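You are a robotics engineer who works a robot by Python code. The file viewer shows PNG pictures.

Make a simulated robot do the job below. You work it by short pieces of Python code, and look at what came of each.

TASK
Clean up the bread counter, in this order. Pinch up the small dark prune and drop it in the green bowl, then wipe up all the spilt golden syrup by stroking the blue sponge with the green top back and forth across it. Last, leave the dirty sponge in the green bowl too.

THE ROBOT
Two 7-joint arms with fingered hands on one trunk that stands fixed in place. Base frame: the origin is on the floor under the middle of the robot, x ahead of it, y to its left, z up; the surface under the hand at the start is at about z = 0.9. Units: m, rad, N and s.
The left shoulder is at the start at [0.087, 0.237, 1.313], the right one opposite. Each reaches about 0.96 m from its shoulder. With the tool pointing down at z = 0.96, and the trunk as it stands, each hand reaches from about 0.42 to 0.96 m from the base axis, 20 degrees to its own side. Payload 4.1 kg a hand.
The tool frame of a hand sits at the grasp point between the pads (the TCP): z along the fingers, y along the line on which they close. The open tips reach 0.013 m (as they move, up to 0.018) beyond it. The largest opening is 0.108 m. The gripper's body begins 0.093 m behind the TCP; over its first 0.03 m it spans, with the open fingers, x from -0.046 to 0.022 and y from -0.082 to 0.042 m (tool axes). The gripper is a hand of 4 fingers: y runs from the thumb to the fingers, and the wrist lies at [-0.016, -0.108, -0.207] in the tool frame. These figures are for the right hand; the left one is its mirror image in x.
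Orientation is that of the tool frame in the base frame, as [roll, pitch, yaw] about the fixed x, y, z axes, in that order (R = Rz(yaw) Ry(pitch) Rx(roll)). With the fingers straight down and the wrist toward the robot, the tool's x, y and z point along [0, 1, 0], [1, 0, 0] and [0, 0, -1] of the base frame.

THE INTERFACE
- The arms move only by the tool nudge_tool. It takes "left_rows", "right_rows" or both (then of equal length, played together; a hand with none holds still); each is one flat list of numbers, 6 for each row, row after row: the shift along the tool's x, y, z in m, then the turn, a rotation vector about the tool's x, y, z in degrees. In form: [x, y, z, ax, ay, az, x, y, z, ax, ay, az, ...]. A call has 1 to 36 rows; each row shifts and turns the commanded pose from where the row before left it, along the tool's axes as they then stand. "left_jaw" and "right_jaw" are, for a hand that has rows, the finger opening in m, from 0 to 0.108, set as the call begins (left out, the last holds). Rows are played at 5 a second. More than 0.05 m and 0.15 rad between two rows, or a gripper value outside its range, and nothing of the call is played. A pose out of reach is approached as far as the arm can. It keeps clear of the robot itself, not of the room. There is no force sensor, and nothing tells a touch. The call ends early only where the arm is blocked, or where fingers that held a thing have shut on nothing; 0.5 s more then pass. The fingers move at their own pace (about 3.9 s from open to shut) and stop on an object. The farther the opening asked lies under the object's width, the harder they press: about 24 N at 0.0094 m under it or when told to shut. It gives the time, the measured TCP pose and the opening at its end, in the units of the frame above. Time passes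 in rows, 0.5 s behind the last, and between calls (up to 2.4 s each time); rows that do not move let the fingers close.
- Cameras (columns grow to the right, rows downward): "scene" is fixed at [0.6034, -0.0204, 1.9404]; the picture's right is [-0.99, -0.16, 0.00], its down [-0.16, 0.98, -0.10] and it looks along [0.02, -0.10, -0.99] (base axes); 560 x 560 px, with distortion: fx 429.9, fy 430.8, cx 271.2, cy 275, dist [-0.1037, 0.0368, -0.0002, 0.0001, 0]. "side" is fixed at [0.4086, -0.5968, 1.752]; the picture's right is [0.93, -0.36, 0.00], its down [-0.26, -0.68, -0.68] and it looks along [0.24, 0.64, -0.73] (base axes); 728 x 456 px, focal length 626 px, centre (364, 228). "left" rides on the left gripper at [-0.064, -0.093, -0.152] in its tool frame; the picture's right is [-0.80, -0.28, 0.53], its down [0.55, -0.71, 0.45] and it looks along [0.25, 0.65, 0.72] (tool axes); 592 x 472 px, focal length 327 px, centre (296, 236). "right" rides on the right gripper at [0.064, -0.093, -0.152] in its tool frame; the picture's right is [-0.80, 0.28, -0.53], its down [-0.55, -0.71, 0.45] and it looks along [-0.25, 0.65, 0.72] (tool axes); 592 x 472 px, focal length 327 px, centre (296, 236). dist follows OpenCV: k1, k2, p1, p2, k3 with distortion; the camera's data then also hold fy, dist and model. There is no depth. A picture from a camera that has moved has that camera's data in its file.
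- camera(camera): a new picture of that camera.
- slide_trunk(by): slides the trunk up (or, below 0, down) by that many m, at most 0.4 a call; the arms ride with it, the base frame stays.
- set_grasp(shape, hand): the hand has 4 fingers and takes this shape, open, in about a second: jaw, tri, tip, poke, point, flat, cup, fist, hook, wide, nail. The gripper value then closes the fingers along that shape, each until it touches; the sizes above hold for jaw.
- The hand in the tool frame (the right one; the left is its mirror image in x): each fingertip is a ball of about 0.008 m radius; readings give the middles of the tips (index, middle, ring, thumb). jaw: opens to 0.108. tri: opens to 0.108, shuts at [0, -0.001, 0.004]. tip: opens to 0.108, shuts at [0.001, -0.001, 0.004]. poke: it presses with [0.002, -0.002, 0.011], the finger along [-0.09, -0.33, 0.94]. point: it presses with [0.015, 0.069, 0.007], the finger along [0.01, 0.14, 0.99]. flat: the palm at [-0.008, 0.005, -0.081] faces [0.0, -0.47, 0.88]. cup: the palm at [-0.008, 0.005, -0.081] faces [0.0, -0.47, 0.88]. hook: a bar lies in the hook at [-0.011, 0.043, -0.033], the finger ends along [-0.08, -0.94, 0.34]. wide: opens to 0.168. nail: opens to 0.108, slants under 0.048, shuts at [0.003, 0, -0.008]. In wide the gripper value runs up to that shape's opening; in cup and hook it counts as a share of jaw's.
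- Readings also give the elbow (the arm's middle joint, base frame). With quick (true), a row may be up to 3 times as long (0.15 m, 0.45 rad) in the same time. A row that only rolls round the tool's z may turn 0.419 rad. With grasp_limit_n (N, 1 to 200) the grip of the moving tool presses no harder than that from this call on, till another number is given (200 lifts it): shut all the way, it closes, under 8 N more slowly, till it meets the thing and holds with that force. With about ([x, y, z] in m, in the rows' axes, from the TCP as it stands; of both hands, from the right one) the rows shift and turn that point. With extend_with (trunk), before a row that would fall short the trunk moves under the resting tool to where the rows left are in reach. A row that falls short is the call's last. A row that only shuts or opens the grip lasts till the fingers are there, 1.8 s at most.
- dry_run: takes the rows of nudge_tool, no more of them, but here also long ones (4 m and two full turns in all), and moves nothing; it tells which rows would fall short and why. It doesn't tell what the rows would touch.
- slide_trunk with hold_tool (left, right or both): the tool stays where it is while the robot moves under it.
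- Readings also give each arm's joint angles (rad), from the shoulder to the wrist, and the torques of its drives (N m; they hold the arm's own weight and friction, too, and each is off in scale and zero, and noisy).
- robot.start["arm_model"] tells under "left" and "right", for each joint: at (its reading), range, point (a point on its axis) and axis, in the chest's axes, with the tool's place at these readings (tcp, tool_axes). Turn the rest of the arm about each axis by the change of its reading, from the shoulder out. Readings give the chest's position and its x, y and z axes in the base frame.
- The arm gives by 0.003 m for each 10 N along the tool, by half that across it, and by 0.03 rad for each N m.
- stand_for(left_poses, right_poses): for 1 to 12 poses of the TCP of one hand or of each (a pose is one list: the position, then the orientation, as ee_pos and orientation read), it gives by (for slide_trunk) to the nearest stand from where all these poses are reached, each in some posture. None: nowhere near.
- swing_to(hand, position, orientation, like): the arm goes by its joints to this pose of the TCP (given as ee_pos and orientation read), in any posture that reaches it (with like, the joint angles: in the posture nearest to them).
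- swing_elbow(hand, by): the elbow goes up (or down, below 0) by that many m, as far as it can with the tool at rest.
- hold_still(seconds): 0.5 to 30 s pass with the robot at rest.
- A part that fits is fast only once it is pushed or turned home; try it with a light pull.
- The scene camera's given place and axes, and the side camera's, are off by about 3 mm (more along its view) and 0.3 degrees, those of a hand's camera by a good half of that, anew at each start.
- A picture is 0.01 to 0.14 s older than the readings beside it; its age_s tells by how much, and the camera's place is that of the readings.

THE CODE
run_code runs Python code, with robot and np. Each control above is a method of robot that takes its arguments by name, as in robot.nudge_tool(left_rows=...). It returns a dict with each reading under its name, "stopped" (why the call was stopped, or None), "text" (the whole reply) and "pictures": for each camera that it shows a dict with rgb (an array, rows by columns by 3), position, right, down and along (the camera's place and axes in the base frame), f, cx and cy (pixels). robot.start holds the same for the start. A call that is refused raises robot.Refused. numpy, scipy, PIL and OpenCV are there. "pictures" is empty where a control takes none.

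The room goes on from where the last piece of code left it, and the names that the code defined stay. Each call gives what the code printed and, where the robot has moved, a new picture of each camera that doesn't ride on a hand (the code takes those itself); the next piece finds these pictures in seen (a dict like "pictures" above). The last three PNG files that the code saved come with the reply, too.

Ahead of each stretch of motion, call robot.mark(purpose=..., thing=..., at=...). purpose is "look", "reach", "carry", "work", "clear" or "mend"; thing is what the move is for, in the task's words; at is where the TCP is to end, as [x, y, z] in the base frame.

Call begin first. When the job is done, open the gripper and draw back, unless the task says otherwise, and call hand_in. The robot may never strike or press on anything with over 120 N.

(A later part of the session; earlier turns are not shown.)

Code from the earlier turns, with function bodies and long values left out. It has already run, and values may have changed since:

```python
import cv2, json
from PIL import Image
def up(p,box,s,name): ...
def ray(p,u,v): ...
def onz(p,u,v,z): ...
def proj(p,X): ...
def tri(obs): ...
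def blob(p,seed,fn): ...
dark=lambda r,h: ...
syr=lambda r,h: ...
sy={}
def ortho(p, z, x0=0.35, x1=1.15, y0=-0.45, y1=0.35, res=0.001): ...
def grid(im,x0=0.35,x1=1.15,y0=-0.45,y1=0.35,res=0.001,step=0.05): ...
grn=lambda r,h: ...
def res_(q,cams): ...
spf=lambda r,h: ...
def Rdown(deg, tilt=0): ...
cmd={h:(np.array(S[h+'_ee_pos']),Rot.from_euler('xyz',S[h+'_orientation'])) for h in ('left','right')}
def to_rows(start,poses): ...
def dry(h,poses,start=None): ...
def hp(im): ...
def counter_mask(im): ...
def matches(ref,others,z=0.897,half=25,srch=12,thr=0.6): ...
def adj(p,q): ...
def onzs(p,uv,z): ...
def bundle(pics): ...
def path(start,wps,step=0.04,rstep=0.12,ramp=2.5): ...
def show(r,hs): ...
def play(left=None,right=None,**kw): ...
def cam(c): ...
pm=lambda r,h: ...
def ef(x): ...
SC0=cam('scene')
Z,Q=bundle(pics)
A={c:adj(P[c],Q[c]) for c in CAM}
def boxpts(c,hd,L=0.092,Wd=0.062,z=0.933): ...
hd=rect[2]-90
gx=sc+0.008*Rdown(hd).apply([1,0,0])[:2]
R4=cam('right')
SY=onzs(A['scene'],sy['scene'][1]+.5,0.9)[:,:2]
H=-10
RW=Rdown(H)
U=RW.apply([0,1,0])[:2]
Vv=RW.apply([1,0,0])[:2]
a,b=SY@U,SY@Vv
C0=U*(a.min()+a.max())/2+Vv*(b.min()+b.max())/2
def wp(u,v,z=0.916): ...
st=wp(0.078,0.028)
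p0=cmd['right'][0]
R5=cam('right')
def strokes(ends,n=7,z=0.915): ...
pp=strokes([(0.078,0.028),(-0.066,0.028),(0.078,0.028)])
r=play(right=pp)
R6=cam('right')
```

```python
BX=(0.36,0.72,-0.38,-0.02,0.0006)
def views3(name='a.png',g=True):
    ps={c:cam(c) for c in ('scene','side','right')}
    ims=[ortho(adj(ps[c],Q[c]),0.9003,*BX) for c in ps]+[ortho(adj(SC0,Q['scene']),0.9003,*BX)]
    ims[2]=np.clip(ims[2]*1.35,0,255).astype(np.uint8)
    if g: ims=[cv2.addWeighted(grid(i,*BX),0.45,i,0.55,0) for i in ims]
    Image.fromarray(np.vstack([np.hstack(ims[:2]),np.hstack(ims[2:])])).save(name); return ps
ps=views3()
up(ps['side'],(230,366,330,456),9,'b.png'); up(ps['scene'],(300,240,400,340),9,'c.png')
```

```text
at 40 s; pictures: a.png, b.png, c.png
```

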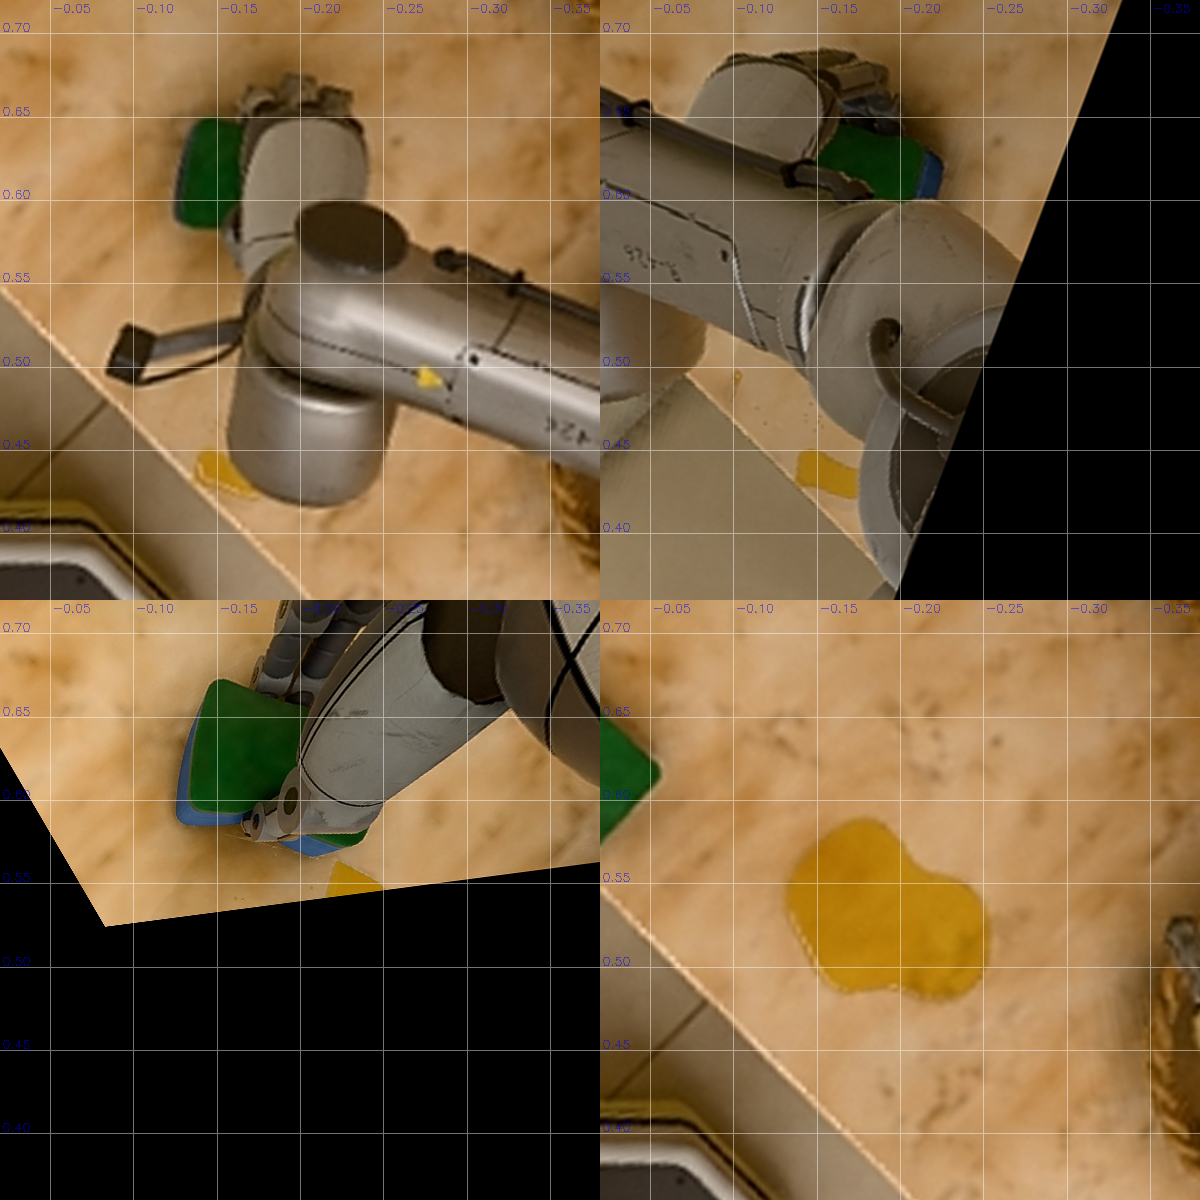

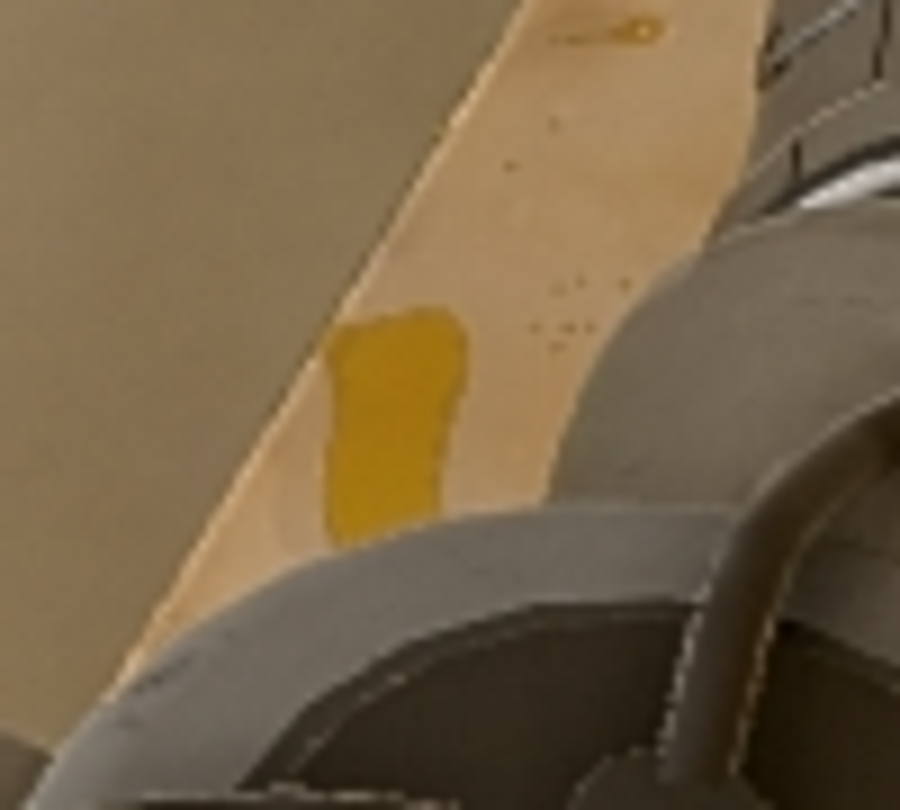

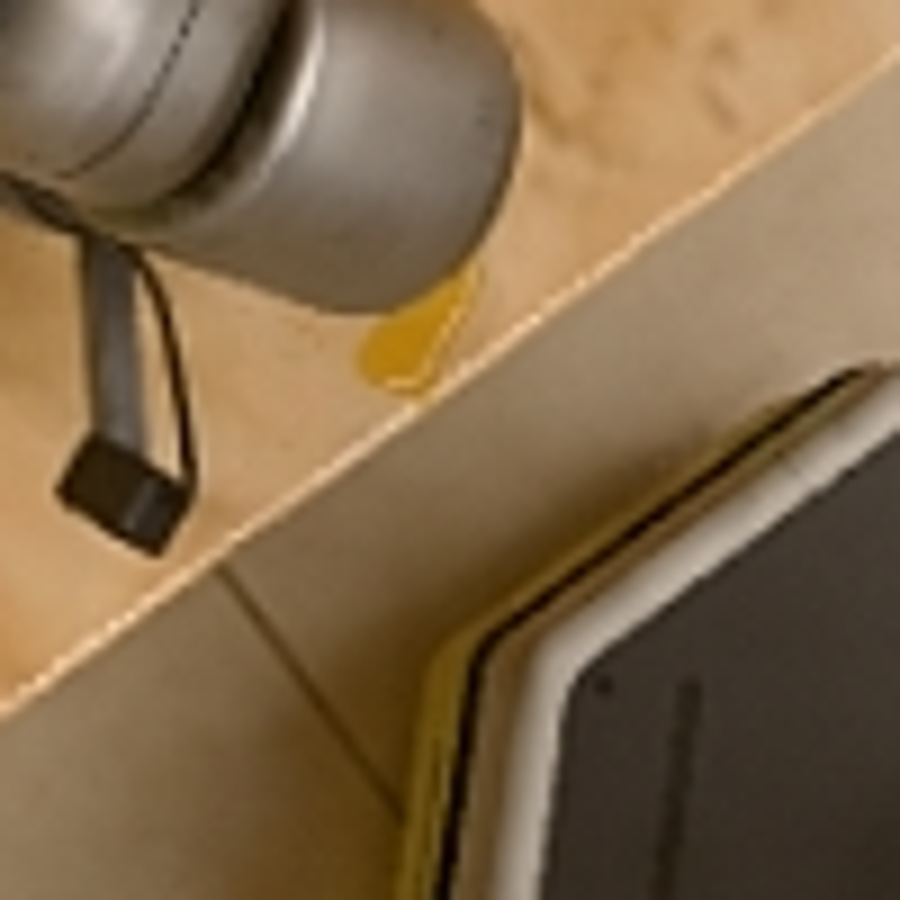

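```python
pp=path(cmd['right'],[wp(0.074,0.028,0.936),wp(-0.03,0.02,0.945),wp(-0.125,0.011,0.938),wp(-0.142,0.01,0.928)],step=0.035)
t=robot.dry_run(right_rows=to_rows(cmd['right'],pp+[wp(-0.135,0.01,0.916)]))['text'];print(t); assert 'every row' in t
robot.mark(purpose='work',thing='spilt golden syrup',at=[float(x) for x in pp[-1][0]])
r=play(right=pp)
ps=views3(); up(ps['right'],(0,0,592,472),2,'b.png')
```

```text
every row is in reach
right fingertips at the last pose, as now bent (base frame): [[0.433, -0.147, 0.912], [0.428, -0.166, 0.912], [0.426, -0.184, 0.916], [0.374, -0.148, 0.913]]
t 42.4 stopped None
  right ee_pos [0.3968, -0.1512, 0.9302]
  right orientation [-3.138, 0.001, 1.393]
  right width 0.0366
  right fingertips [[0.0093, 0.0297, 0.0051], [-0.0098, 0.0283, 0.0058], [-0.0286, 0.0298, 0.0014], [-0.0013, -0.0274, 0.0035]]
  right joint angles [1.203, 0.85, -1.618, 2.452, -2.613, 1.702, -1.047]
  right joint torques [19.16, 6.41, 5.02, 3.4, 0.22, 0.12, -0.03]
  right elbow [0.4107, -0.4368, 1.2512]
  cmd [ 0.3972 -0.1511  0.928 ] [3.1416 0.     1.3963]
at 43 s; pictures: scene, side, a.png, b.png
```

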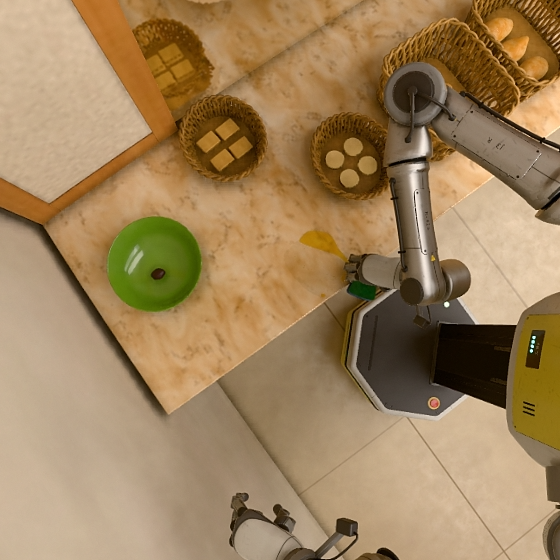

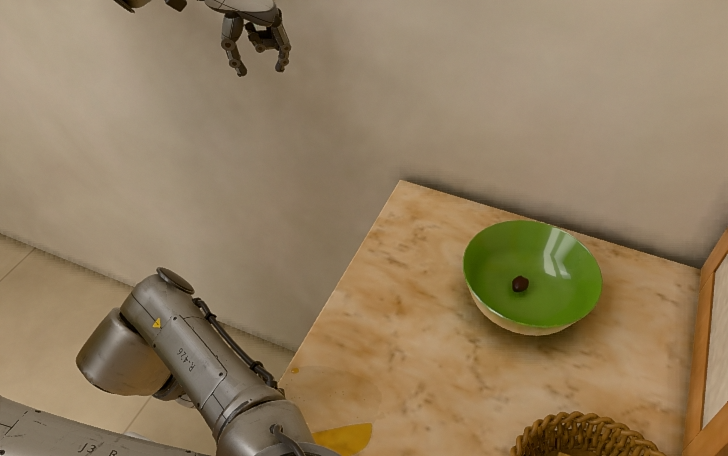

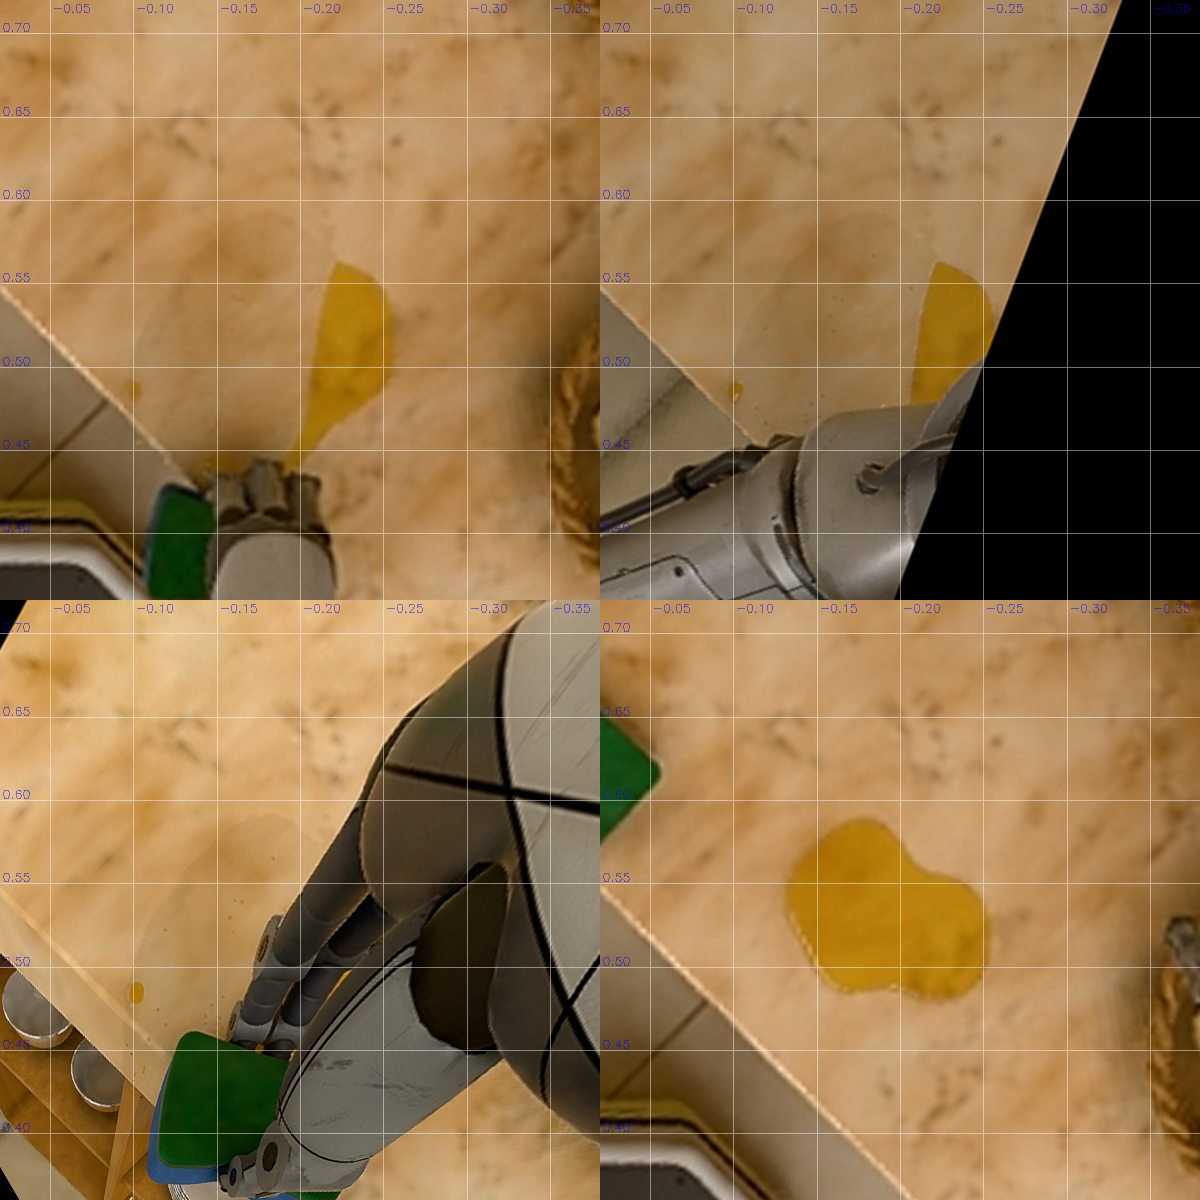

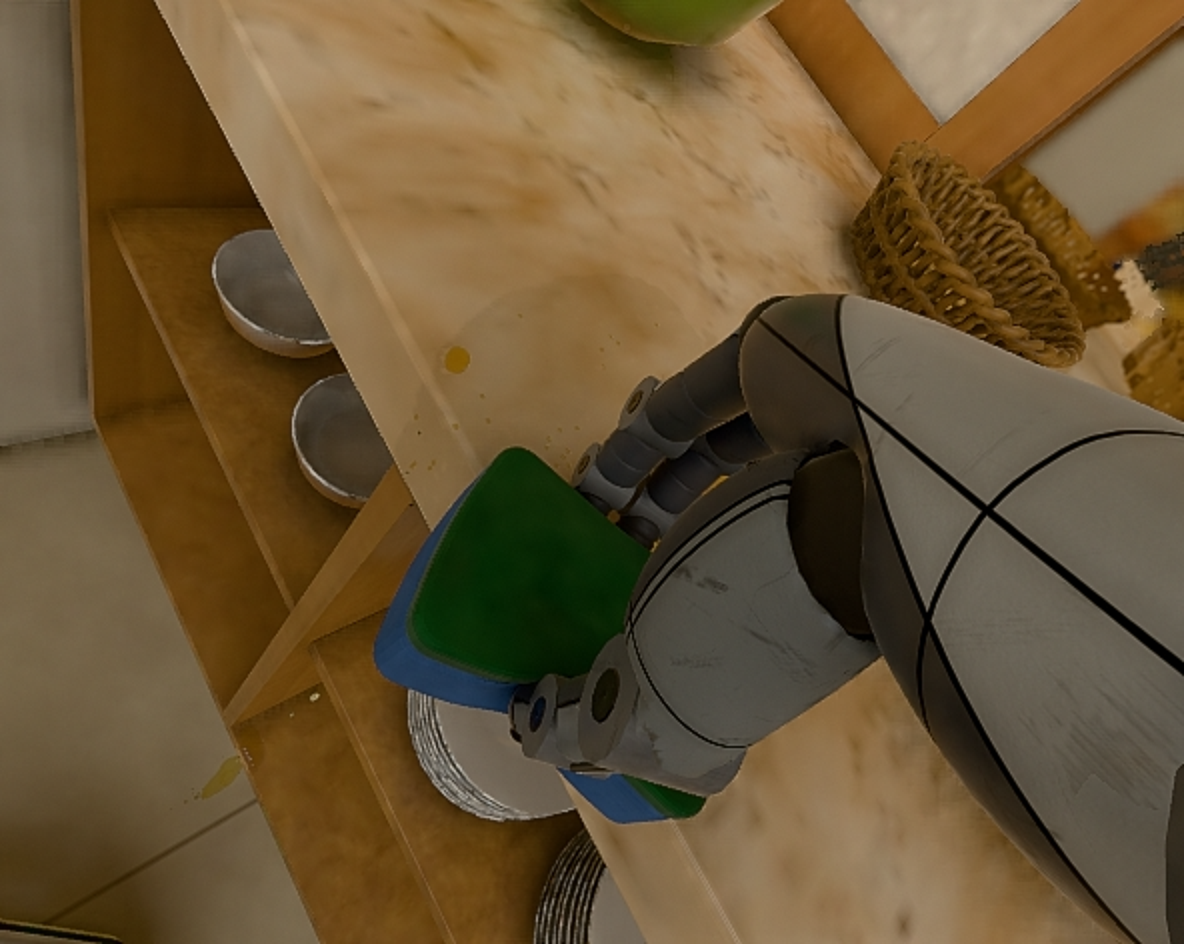

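```python
R7=ps['right']; R7a=adj(R7,Q['right'])
im=dict(R7); im['rgb']=np.clip(R7['rgb']*1.7,0,255).astype(np.uint8)
up(im,(70,330,180,420),9,'a.png'); up(im,(180,150,320,270),7,'c.png')
print(onz(R7a,110,388,0))
B2=(0.3,0.6,-0.27,0.03,0.0005)
Image.fromarray(np.hstack([grid(ortho(adj(im,Q['right']),0.0,*B2),*B2),ortho(adj(im,Q['right']),0.0,*B2)])).save('b.png')
```

```text
[ 0.4457 -0.1403  0.    ]
at 43 s; pictures: a.png, c.png, b.png
```

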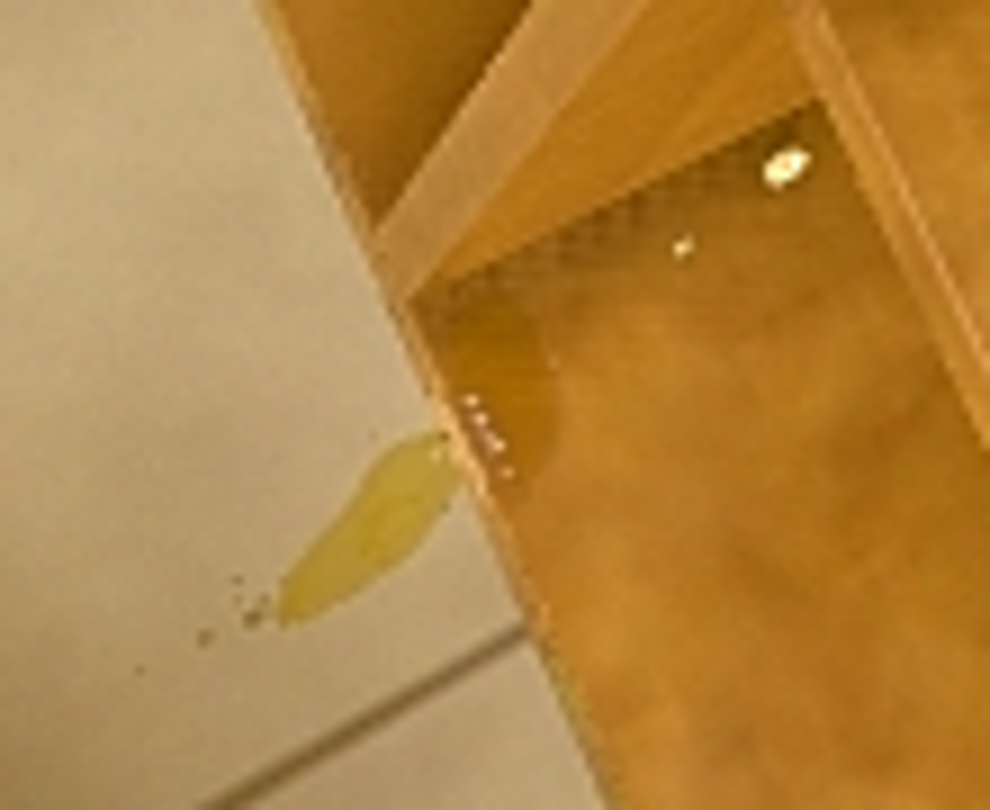

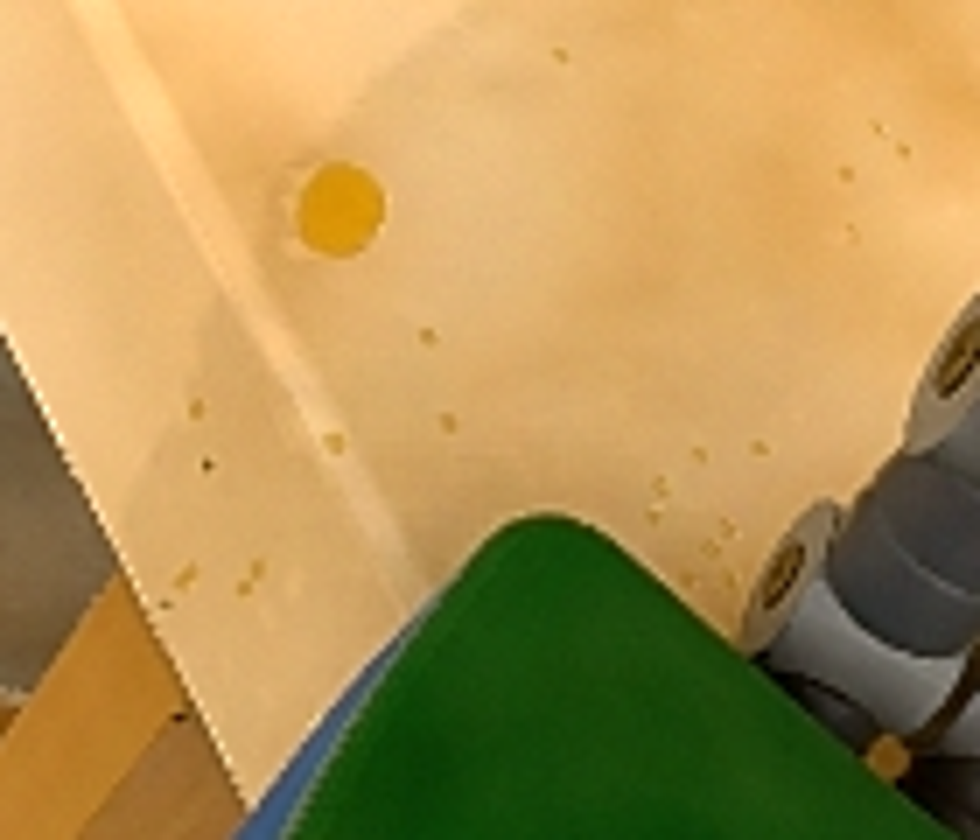

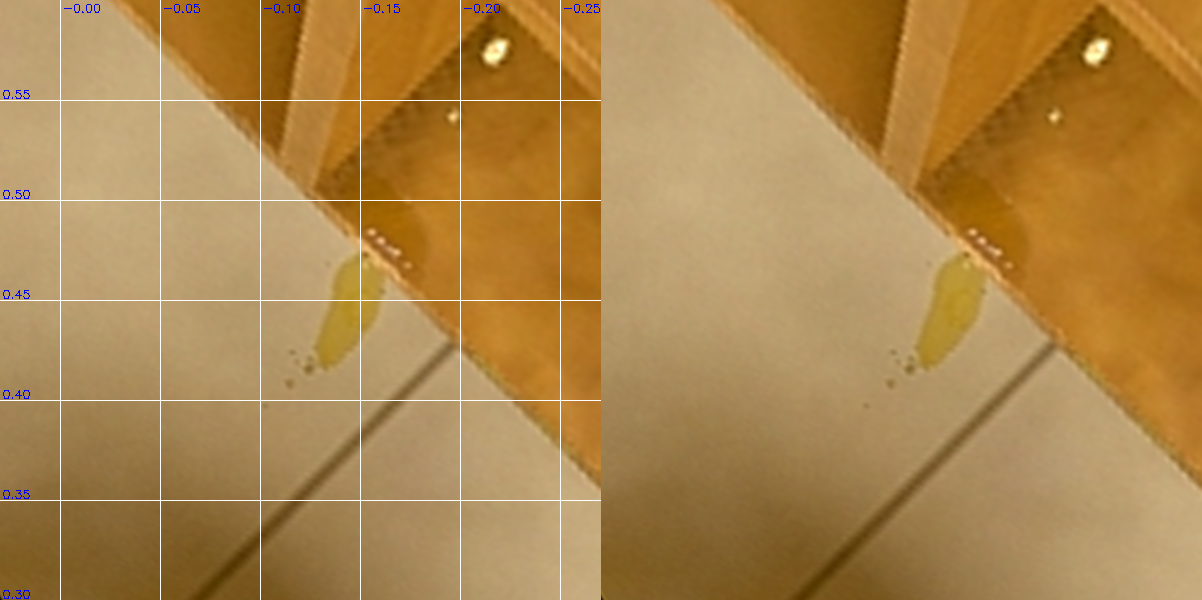

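```python
def sw(x,y,h,z=0.915):
    Rr=Rdown(h); return (np.array([x,y,z])+Rr.apply([0.008,0,0]),Rr)
pp=path(cmd['right'],[sw(0.394,-0.160,-14,0.918),sw(0.415,-0.166,-20,0.9155),sw(0.46,-0.191,-29),sw(0.515,-0.222,-22),sw(0.565,-0.234,-8)],step=0.008,rstep=0.05,ramp=1.5)
print(len(pp))
t=robot.dry_run(right_rows=to_rows(cmd['right'],pp))['text'];print(t); assert 'every row' in t
robot.mark(purpose='work',thing='spilt golden syrup',at=[float(x) for x in pp[-1][0]])
r=play(right=pp)
ps=views3(); up(ps['right'],(0,0,592,472),2,'b.png')
```

```text
27
every row is in reach
right fingertips at the last pose, as now bent (base frame): [[0.595, -0.22, 0.911], [0.591, -0.239, 0.911], [0.59, -0.257, 0.915], [0.537, -0.223, 0.912]]
t 48.6 stopped None
  right ee_pos [0.5637, -0.2241, 0.9178]
  right orientation [-3.135, 0.006, 1.428]
  right width 0.0364
  right fingertips [[0.0095, 0.0292, 0.0057], [-0.0084, 0.0274, 0.0048], [-0.0279, 0.0307, -0.0001], [-0.0017, -0.0293, 0.0036]]
  right joint angles [1.25, 1.077, -1.588, 1.997, -2.485, 1.126, -1.484]
  right joint torques [22.11, 8.18, 6.15, -0.02, -0.31, -0.04, 0.16]
  right elbow [0.3705, -0.4977, 1.3047]
  cmd [ 0.5661 -0.2261  0.915 ] [-3.1416  0.      1.4312]
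at 49 s; pictures: scene, side, a.png, b.png
```

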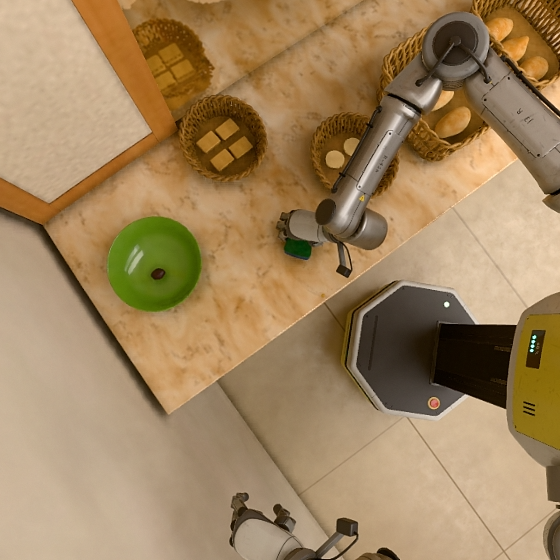

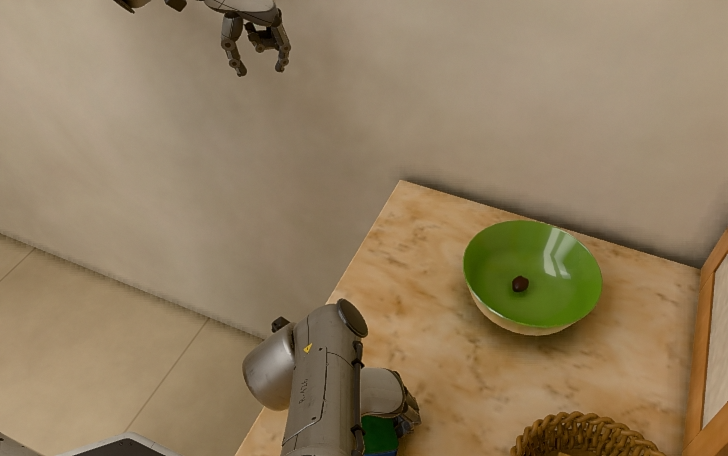

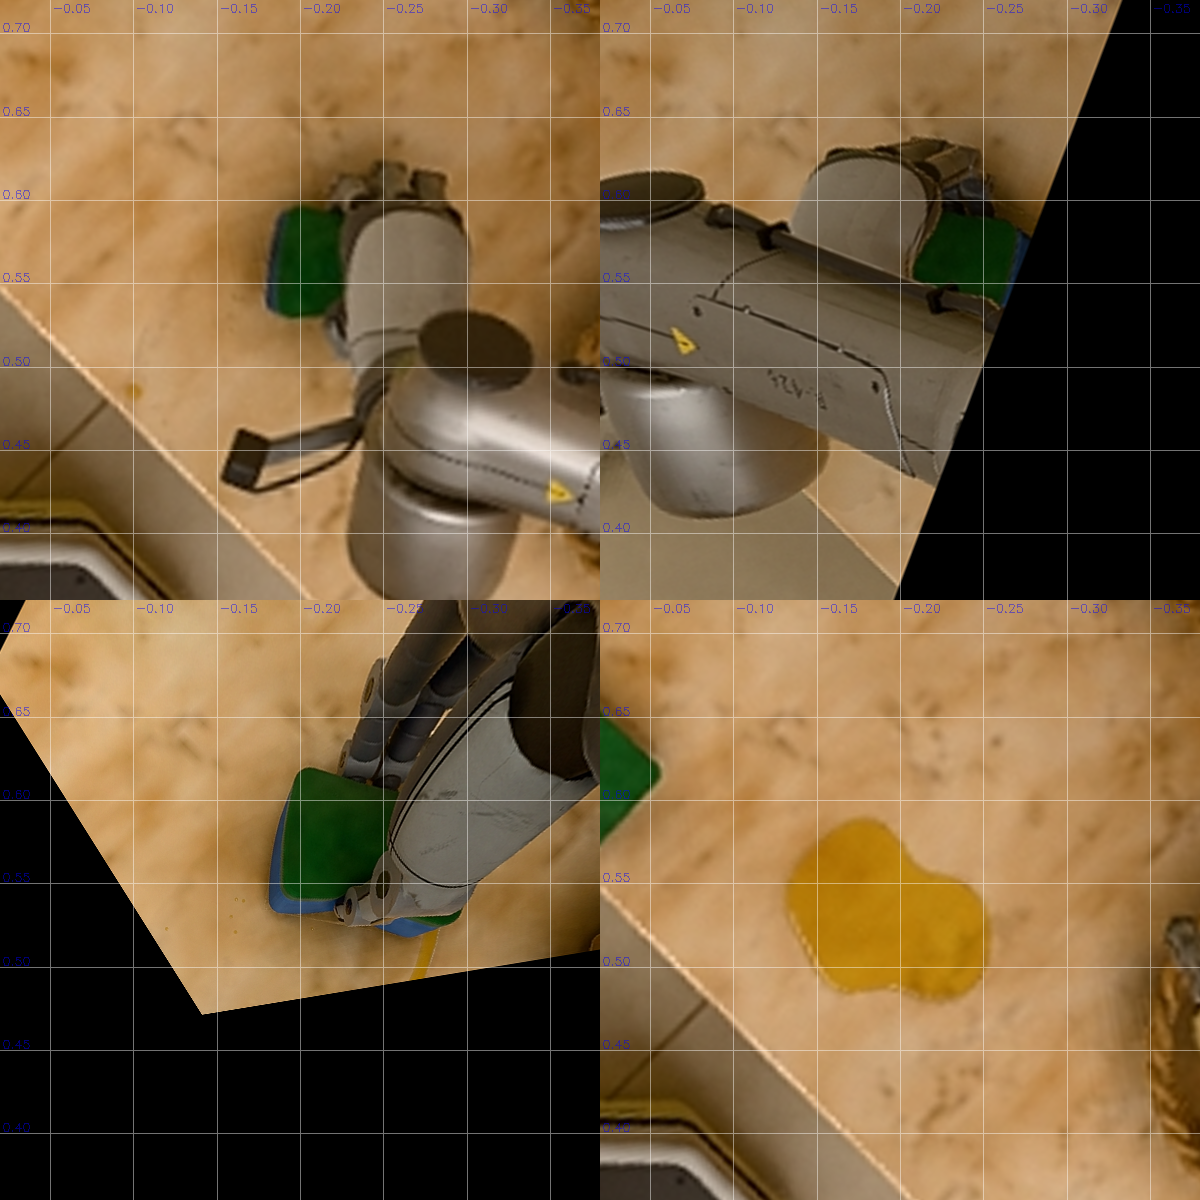

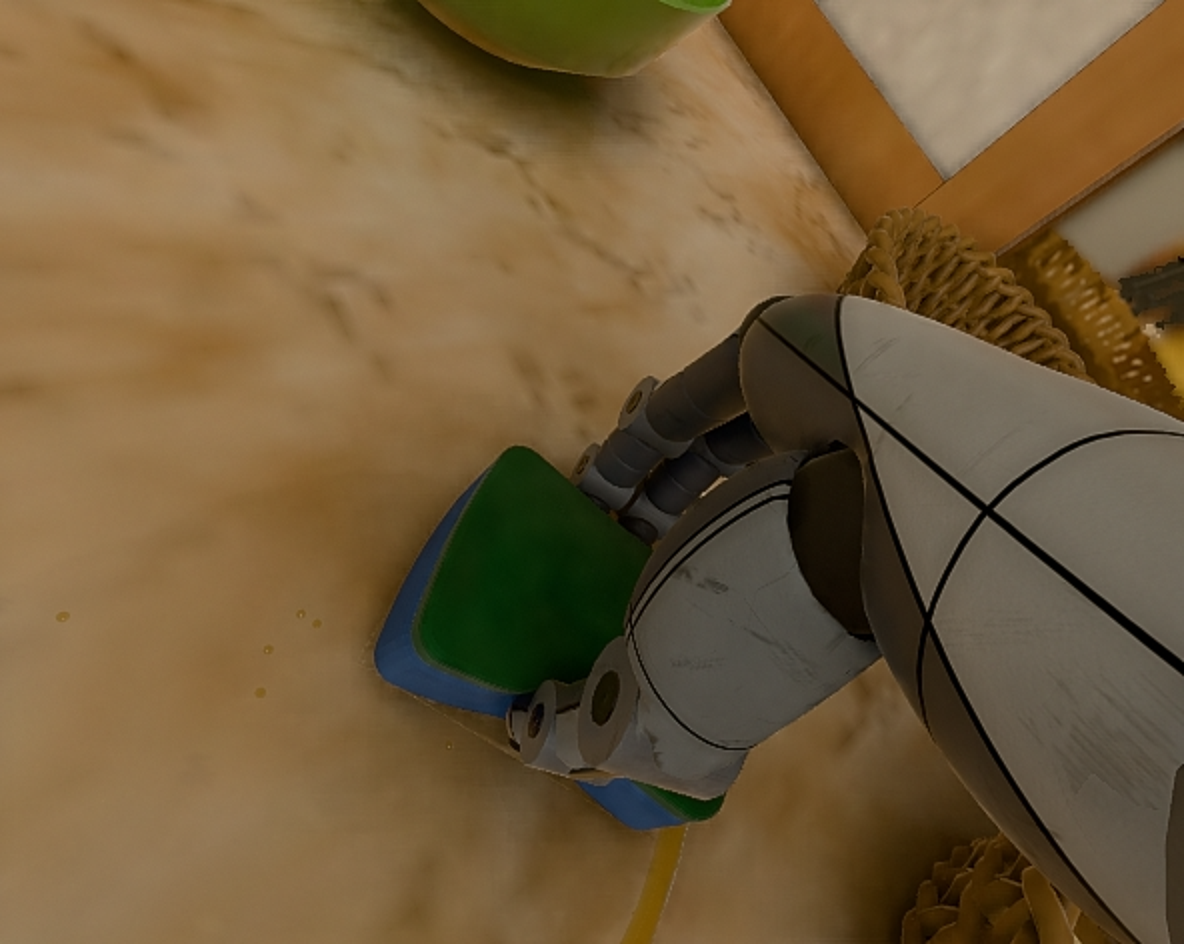

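```python
pp=path(cmd['right'],[sw(0.582,-0.245,-8),sw(0.568,-0.258,-9),sw(0.51,-0.248,-18),sw(0.44,-0.216,-22)],step=0.008,rstep=0.05,ramp=1.5)
print(len(pp))
hop=path(pp[-1],[sw(0.44,-0.208,-22,0.934),sw(0.448,-0.15,-20,0.94),sw(0.455,-0.108,-18,0.928)],step=0.03)
t=robot.dry_run(right_rows=to_rows(cmd['right'],pp+hop))['text'];print(t); assert 'every row' in t
robot.mark(purpose='work',thing='spilt golden syrup',at=[float(x) for x in hop[-1][0]])
r=play(right=pp+hop)
ps=views3(); up(ps['right'],(0,0,592,472),2,'b.png'); R8=ps['right']
```

```text
24
every row is in reach
right fingertips at the last pose, as now bent (base frame): [[0.486, -0.1, 0.924], [0.478, -0.116, 0.924], [0.476, -0.136, 0.929], [0.427, -0.092, 0.925]]
t 56.4 stopped None
  right ee_pos [0.4546, -0.101, 0.9289]
  right orientation [-3.139, 0.003, 1.255]
  right width 0.0373
  right fingertips [[0.0081, 0.0302, 0.0038], [-0.0088, 0.0279, 0.0053], [-0.0281, 0.0328, 0.0012], [-0.0015, -0.0282, 0.0037]]
  right joint angles [1.216, 0.707, -1.504, 2.211, -2.499, 1.738, -1.054]
  right joint torques [22.37, 4.84, 6.0, 2.34, 0.2, 0.09, 0.01]
  right elbow [0.4293, -0.387, 1.235]
  cmd [ 0.4575 -0.1004  0.928 ] [3.1416 0.     1.2566]
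at 57 s; pictures: scene, side, a.png, b.png
```

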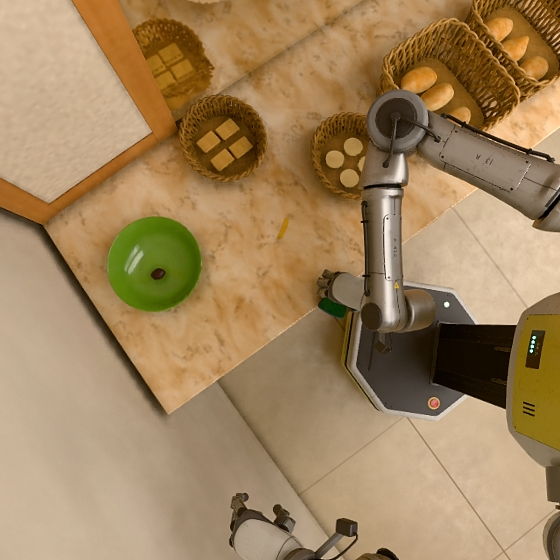

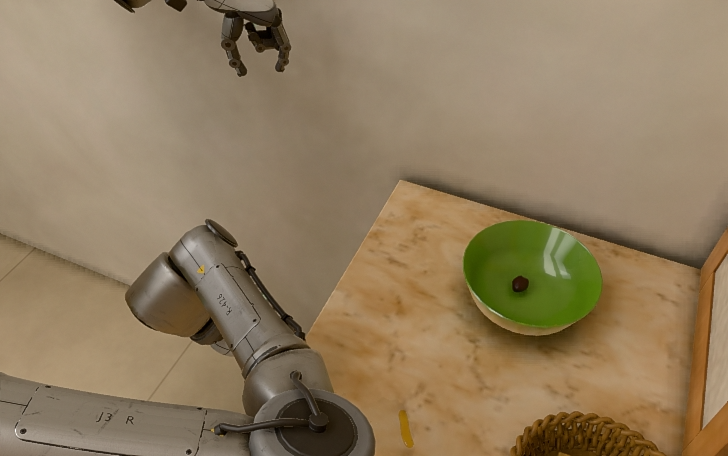

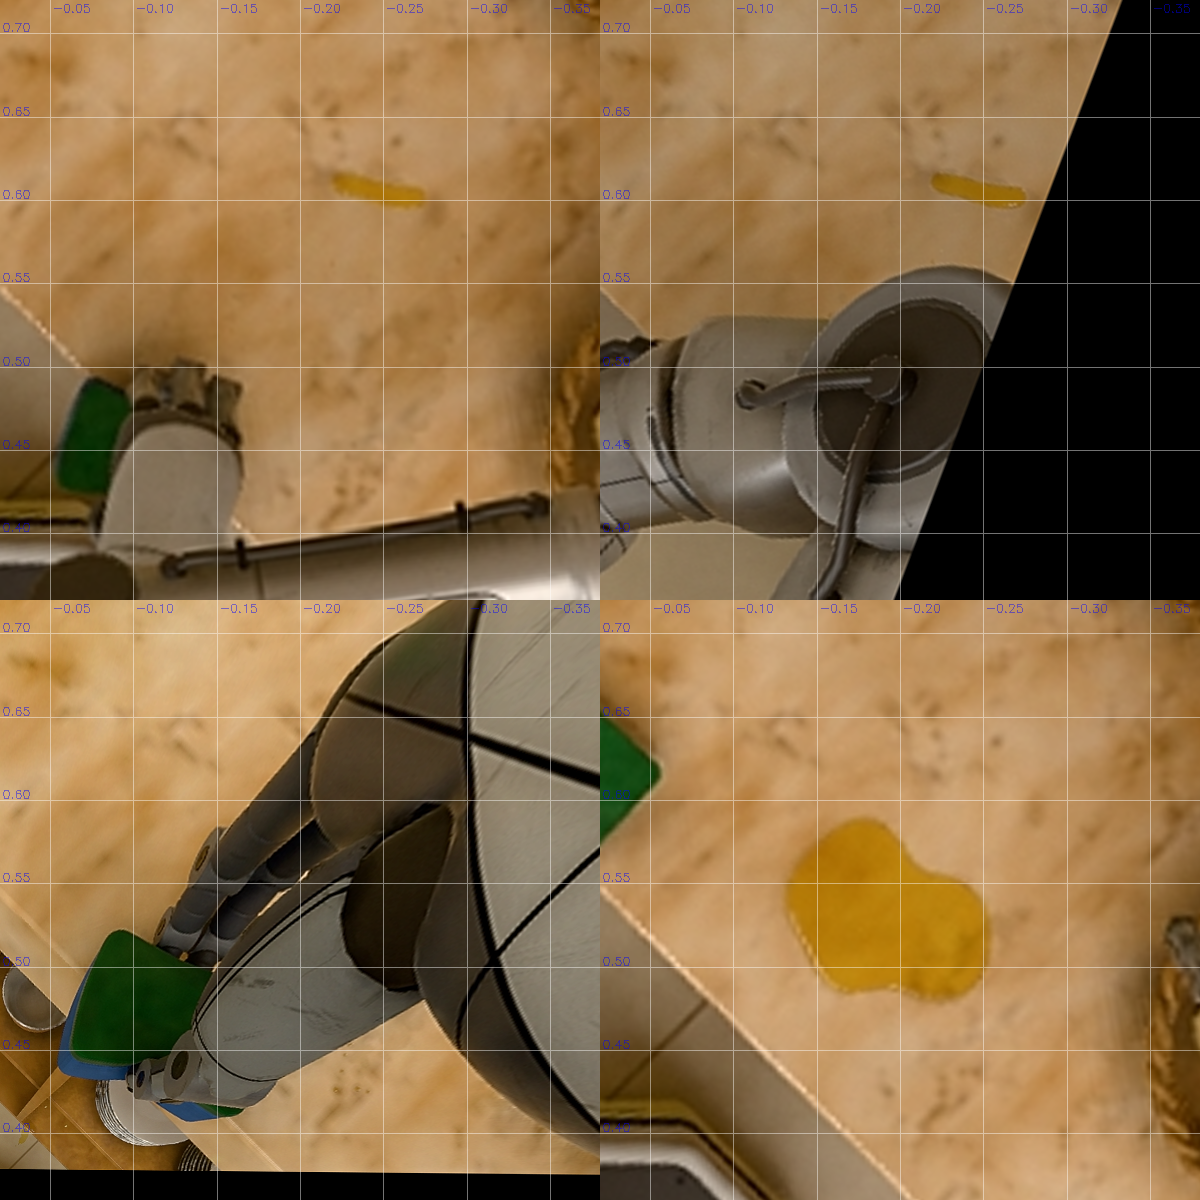

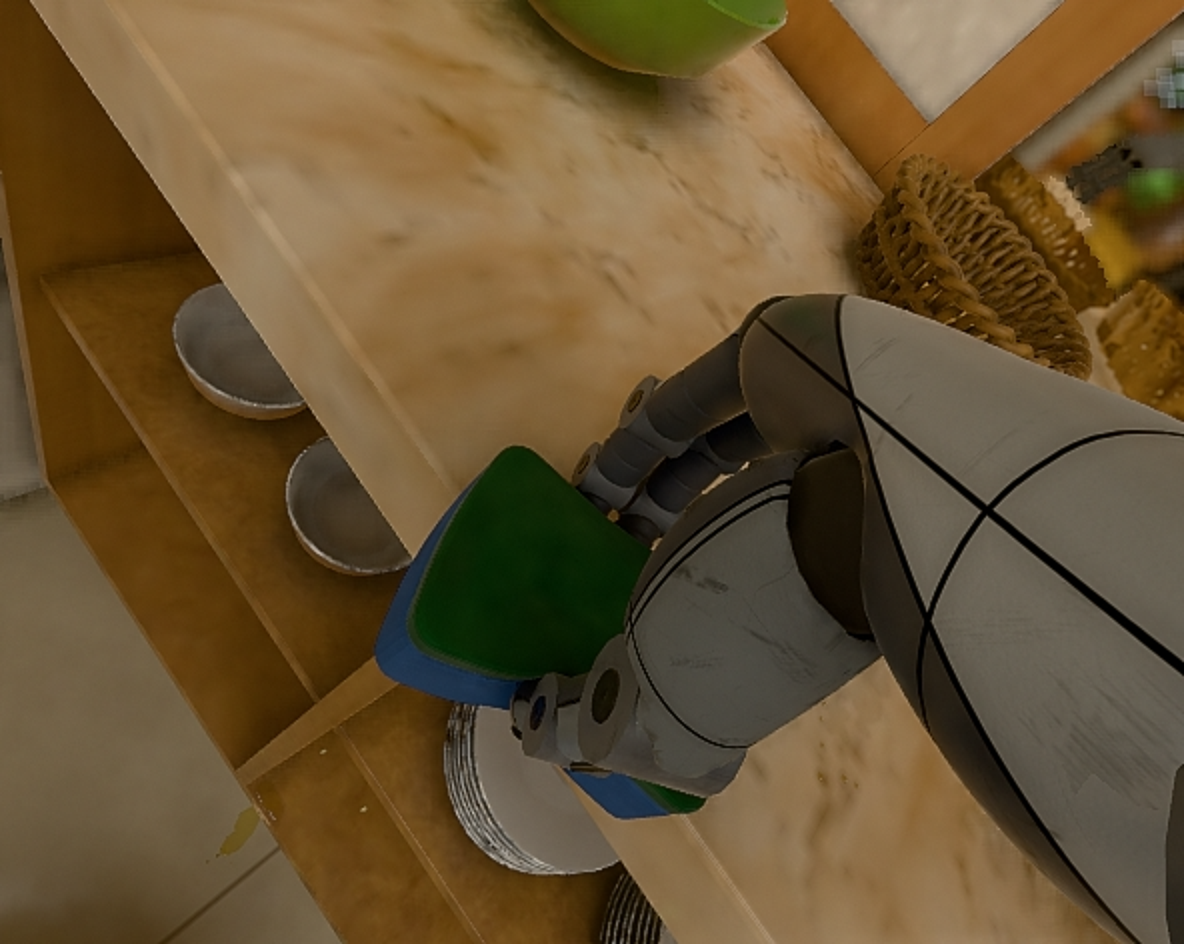

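```python
p1=path(cmd['right'],[sw(0.462,-0.110,-19,0.9175),sw(0.48,-0.116,-20,0.9155),sw(0.525,-0.145,-22),sw(0.555,-0.205,-18),sw(0.568,-0.24,-10)],step=0.011,rstep=0.05,ramp=2)
p2=path(p1[-1],[sw(0.63,-0.25,-8)],step=0.0045,ramp=1)
print(len(p1),len(p2))
robot.mark(purpose='work',thing='spilt golden syrup',at=[float(x) for x in p2[-1][0]])
r=play(right=p1+p2)
p3=path(cmd['right'],[sw(0.53,-0.235,-12),sw(0.435,-0.218,-20)],step=0.016,ramp=2)
robot.mark(purpose='work',thing='spilt golden syrup',at=[float(x) for x in p3[-1][0]])
r=play(right=p3)
ps=views3(); up(ps['right'],(0,0,592,472),2,'b.png'); R9=ps['right']
```

```text
19 15
t 64.1 stopped None
  right ee_pos [0.6273, -0.2424, 0.917]
  right orientation [-3.141, 0.005, 1.432]
  right width 0.0365
  right fingertips [[0.0073, 0.0288, 0.0057], [-0.0098, 0.0277, 0.0049], [-0.0284, 0.0312, 0.0016], [-0.0019, -0.0289, 0.0043]]
  right joint angles [1.248, 1.054, -1.557, 1.78, -2.398, 0.993, -1.653]
  right joint torques [23.35, 8.62, 5.94, -0.25, -0.22, -0.19, 0.05]
  right elbow [0.3777, -0.4917, 1.302]
  cmd [ 0.6311 -0.2421  0.915 ] [-3.1416  0.      1.4312]
t 67.5 stopped None
  right ee_pos [0.4366, -0.209, 0.9182]
  right orientation [-3.142, 0.003, 1.223]
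  right width 0.037
  right fingertips [[0.0091, 0.0295, 0.0042], [-0.0085, 0.0279, 0.0043], [-0.0276, 0.0321, 0.0006], [-0.0021, -0.0249, 0.0026]]
  right joint angles [1.114, 1.014, -1.534, 2.354, -2.608, 1.607, -1.107]
  right joint torques [17.77, 6.22, 4.37, 3.46, 0.64, -0.02, -0.04]
  right elbow [0.3681, -0.4916, 1.2572]
  cmd [ 0.4377 -0.2105  0.915 ] [3.1416 0.     1.2217]
at 68 s; pictures: scene, side, a.png, b.png
```

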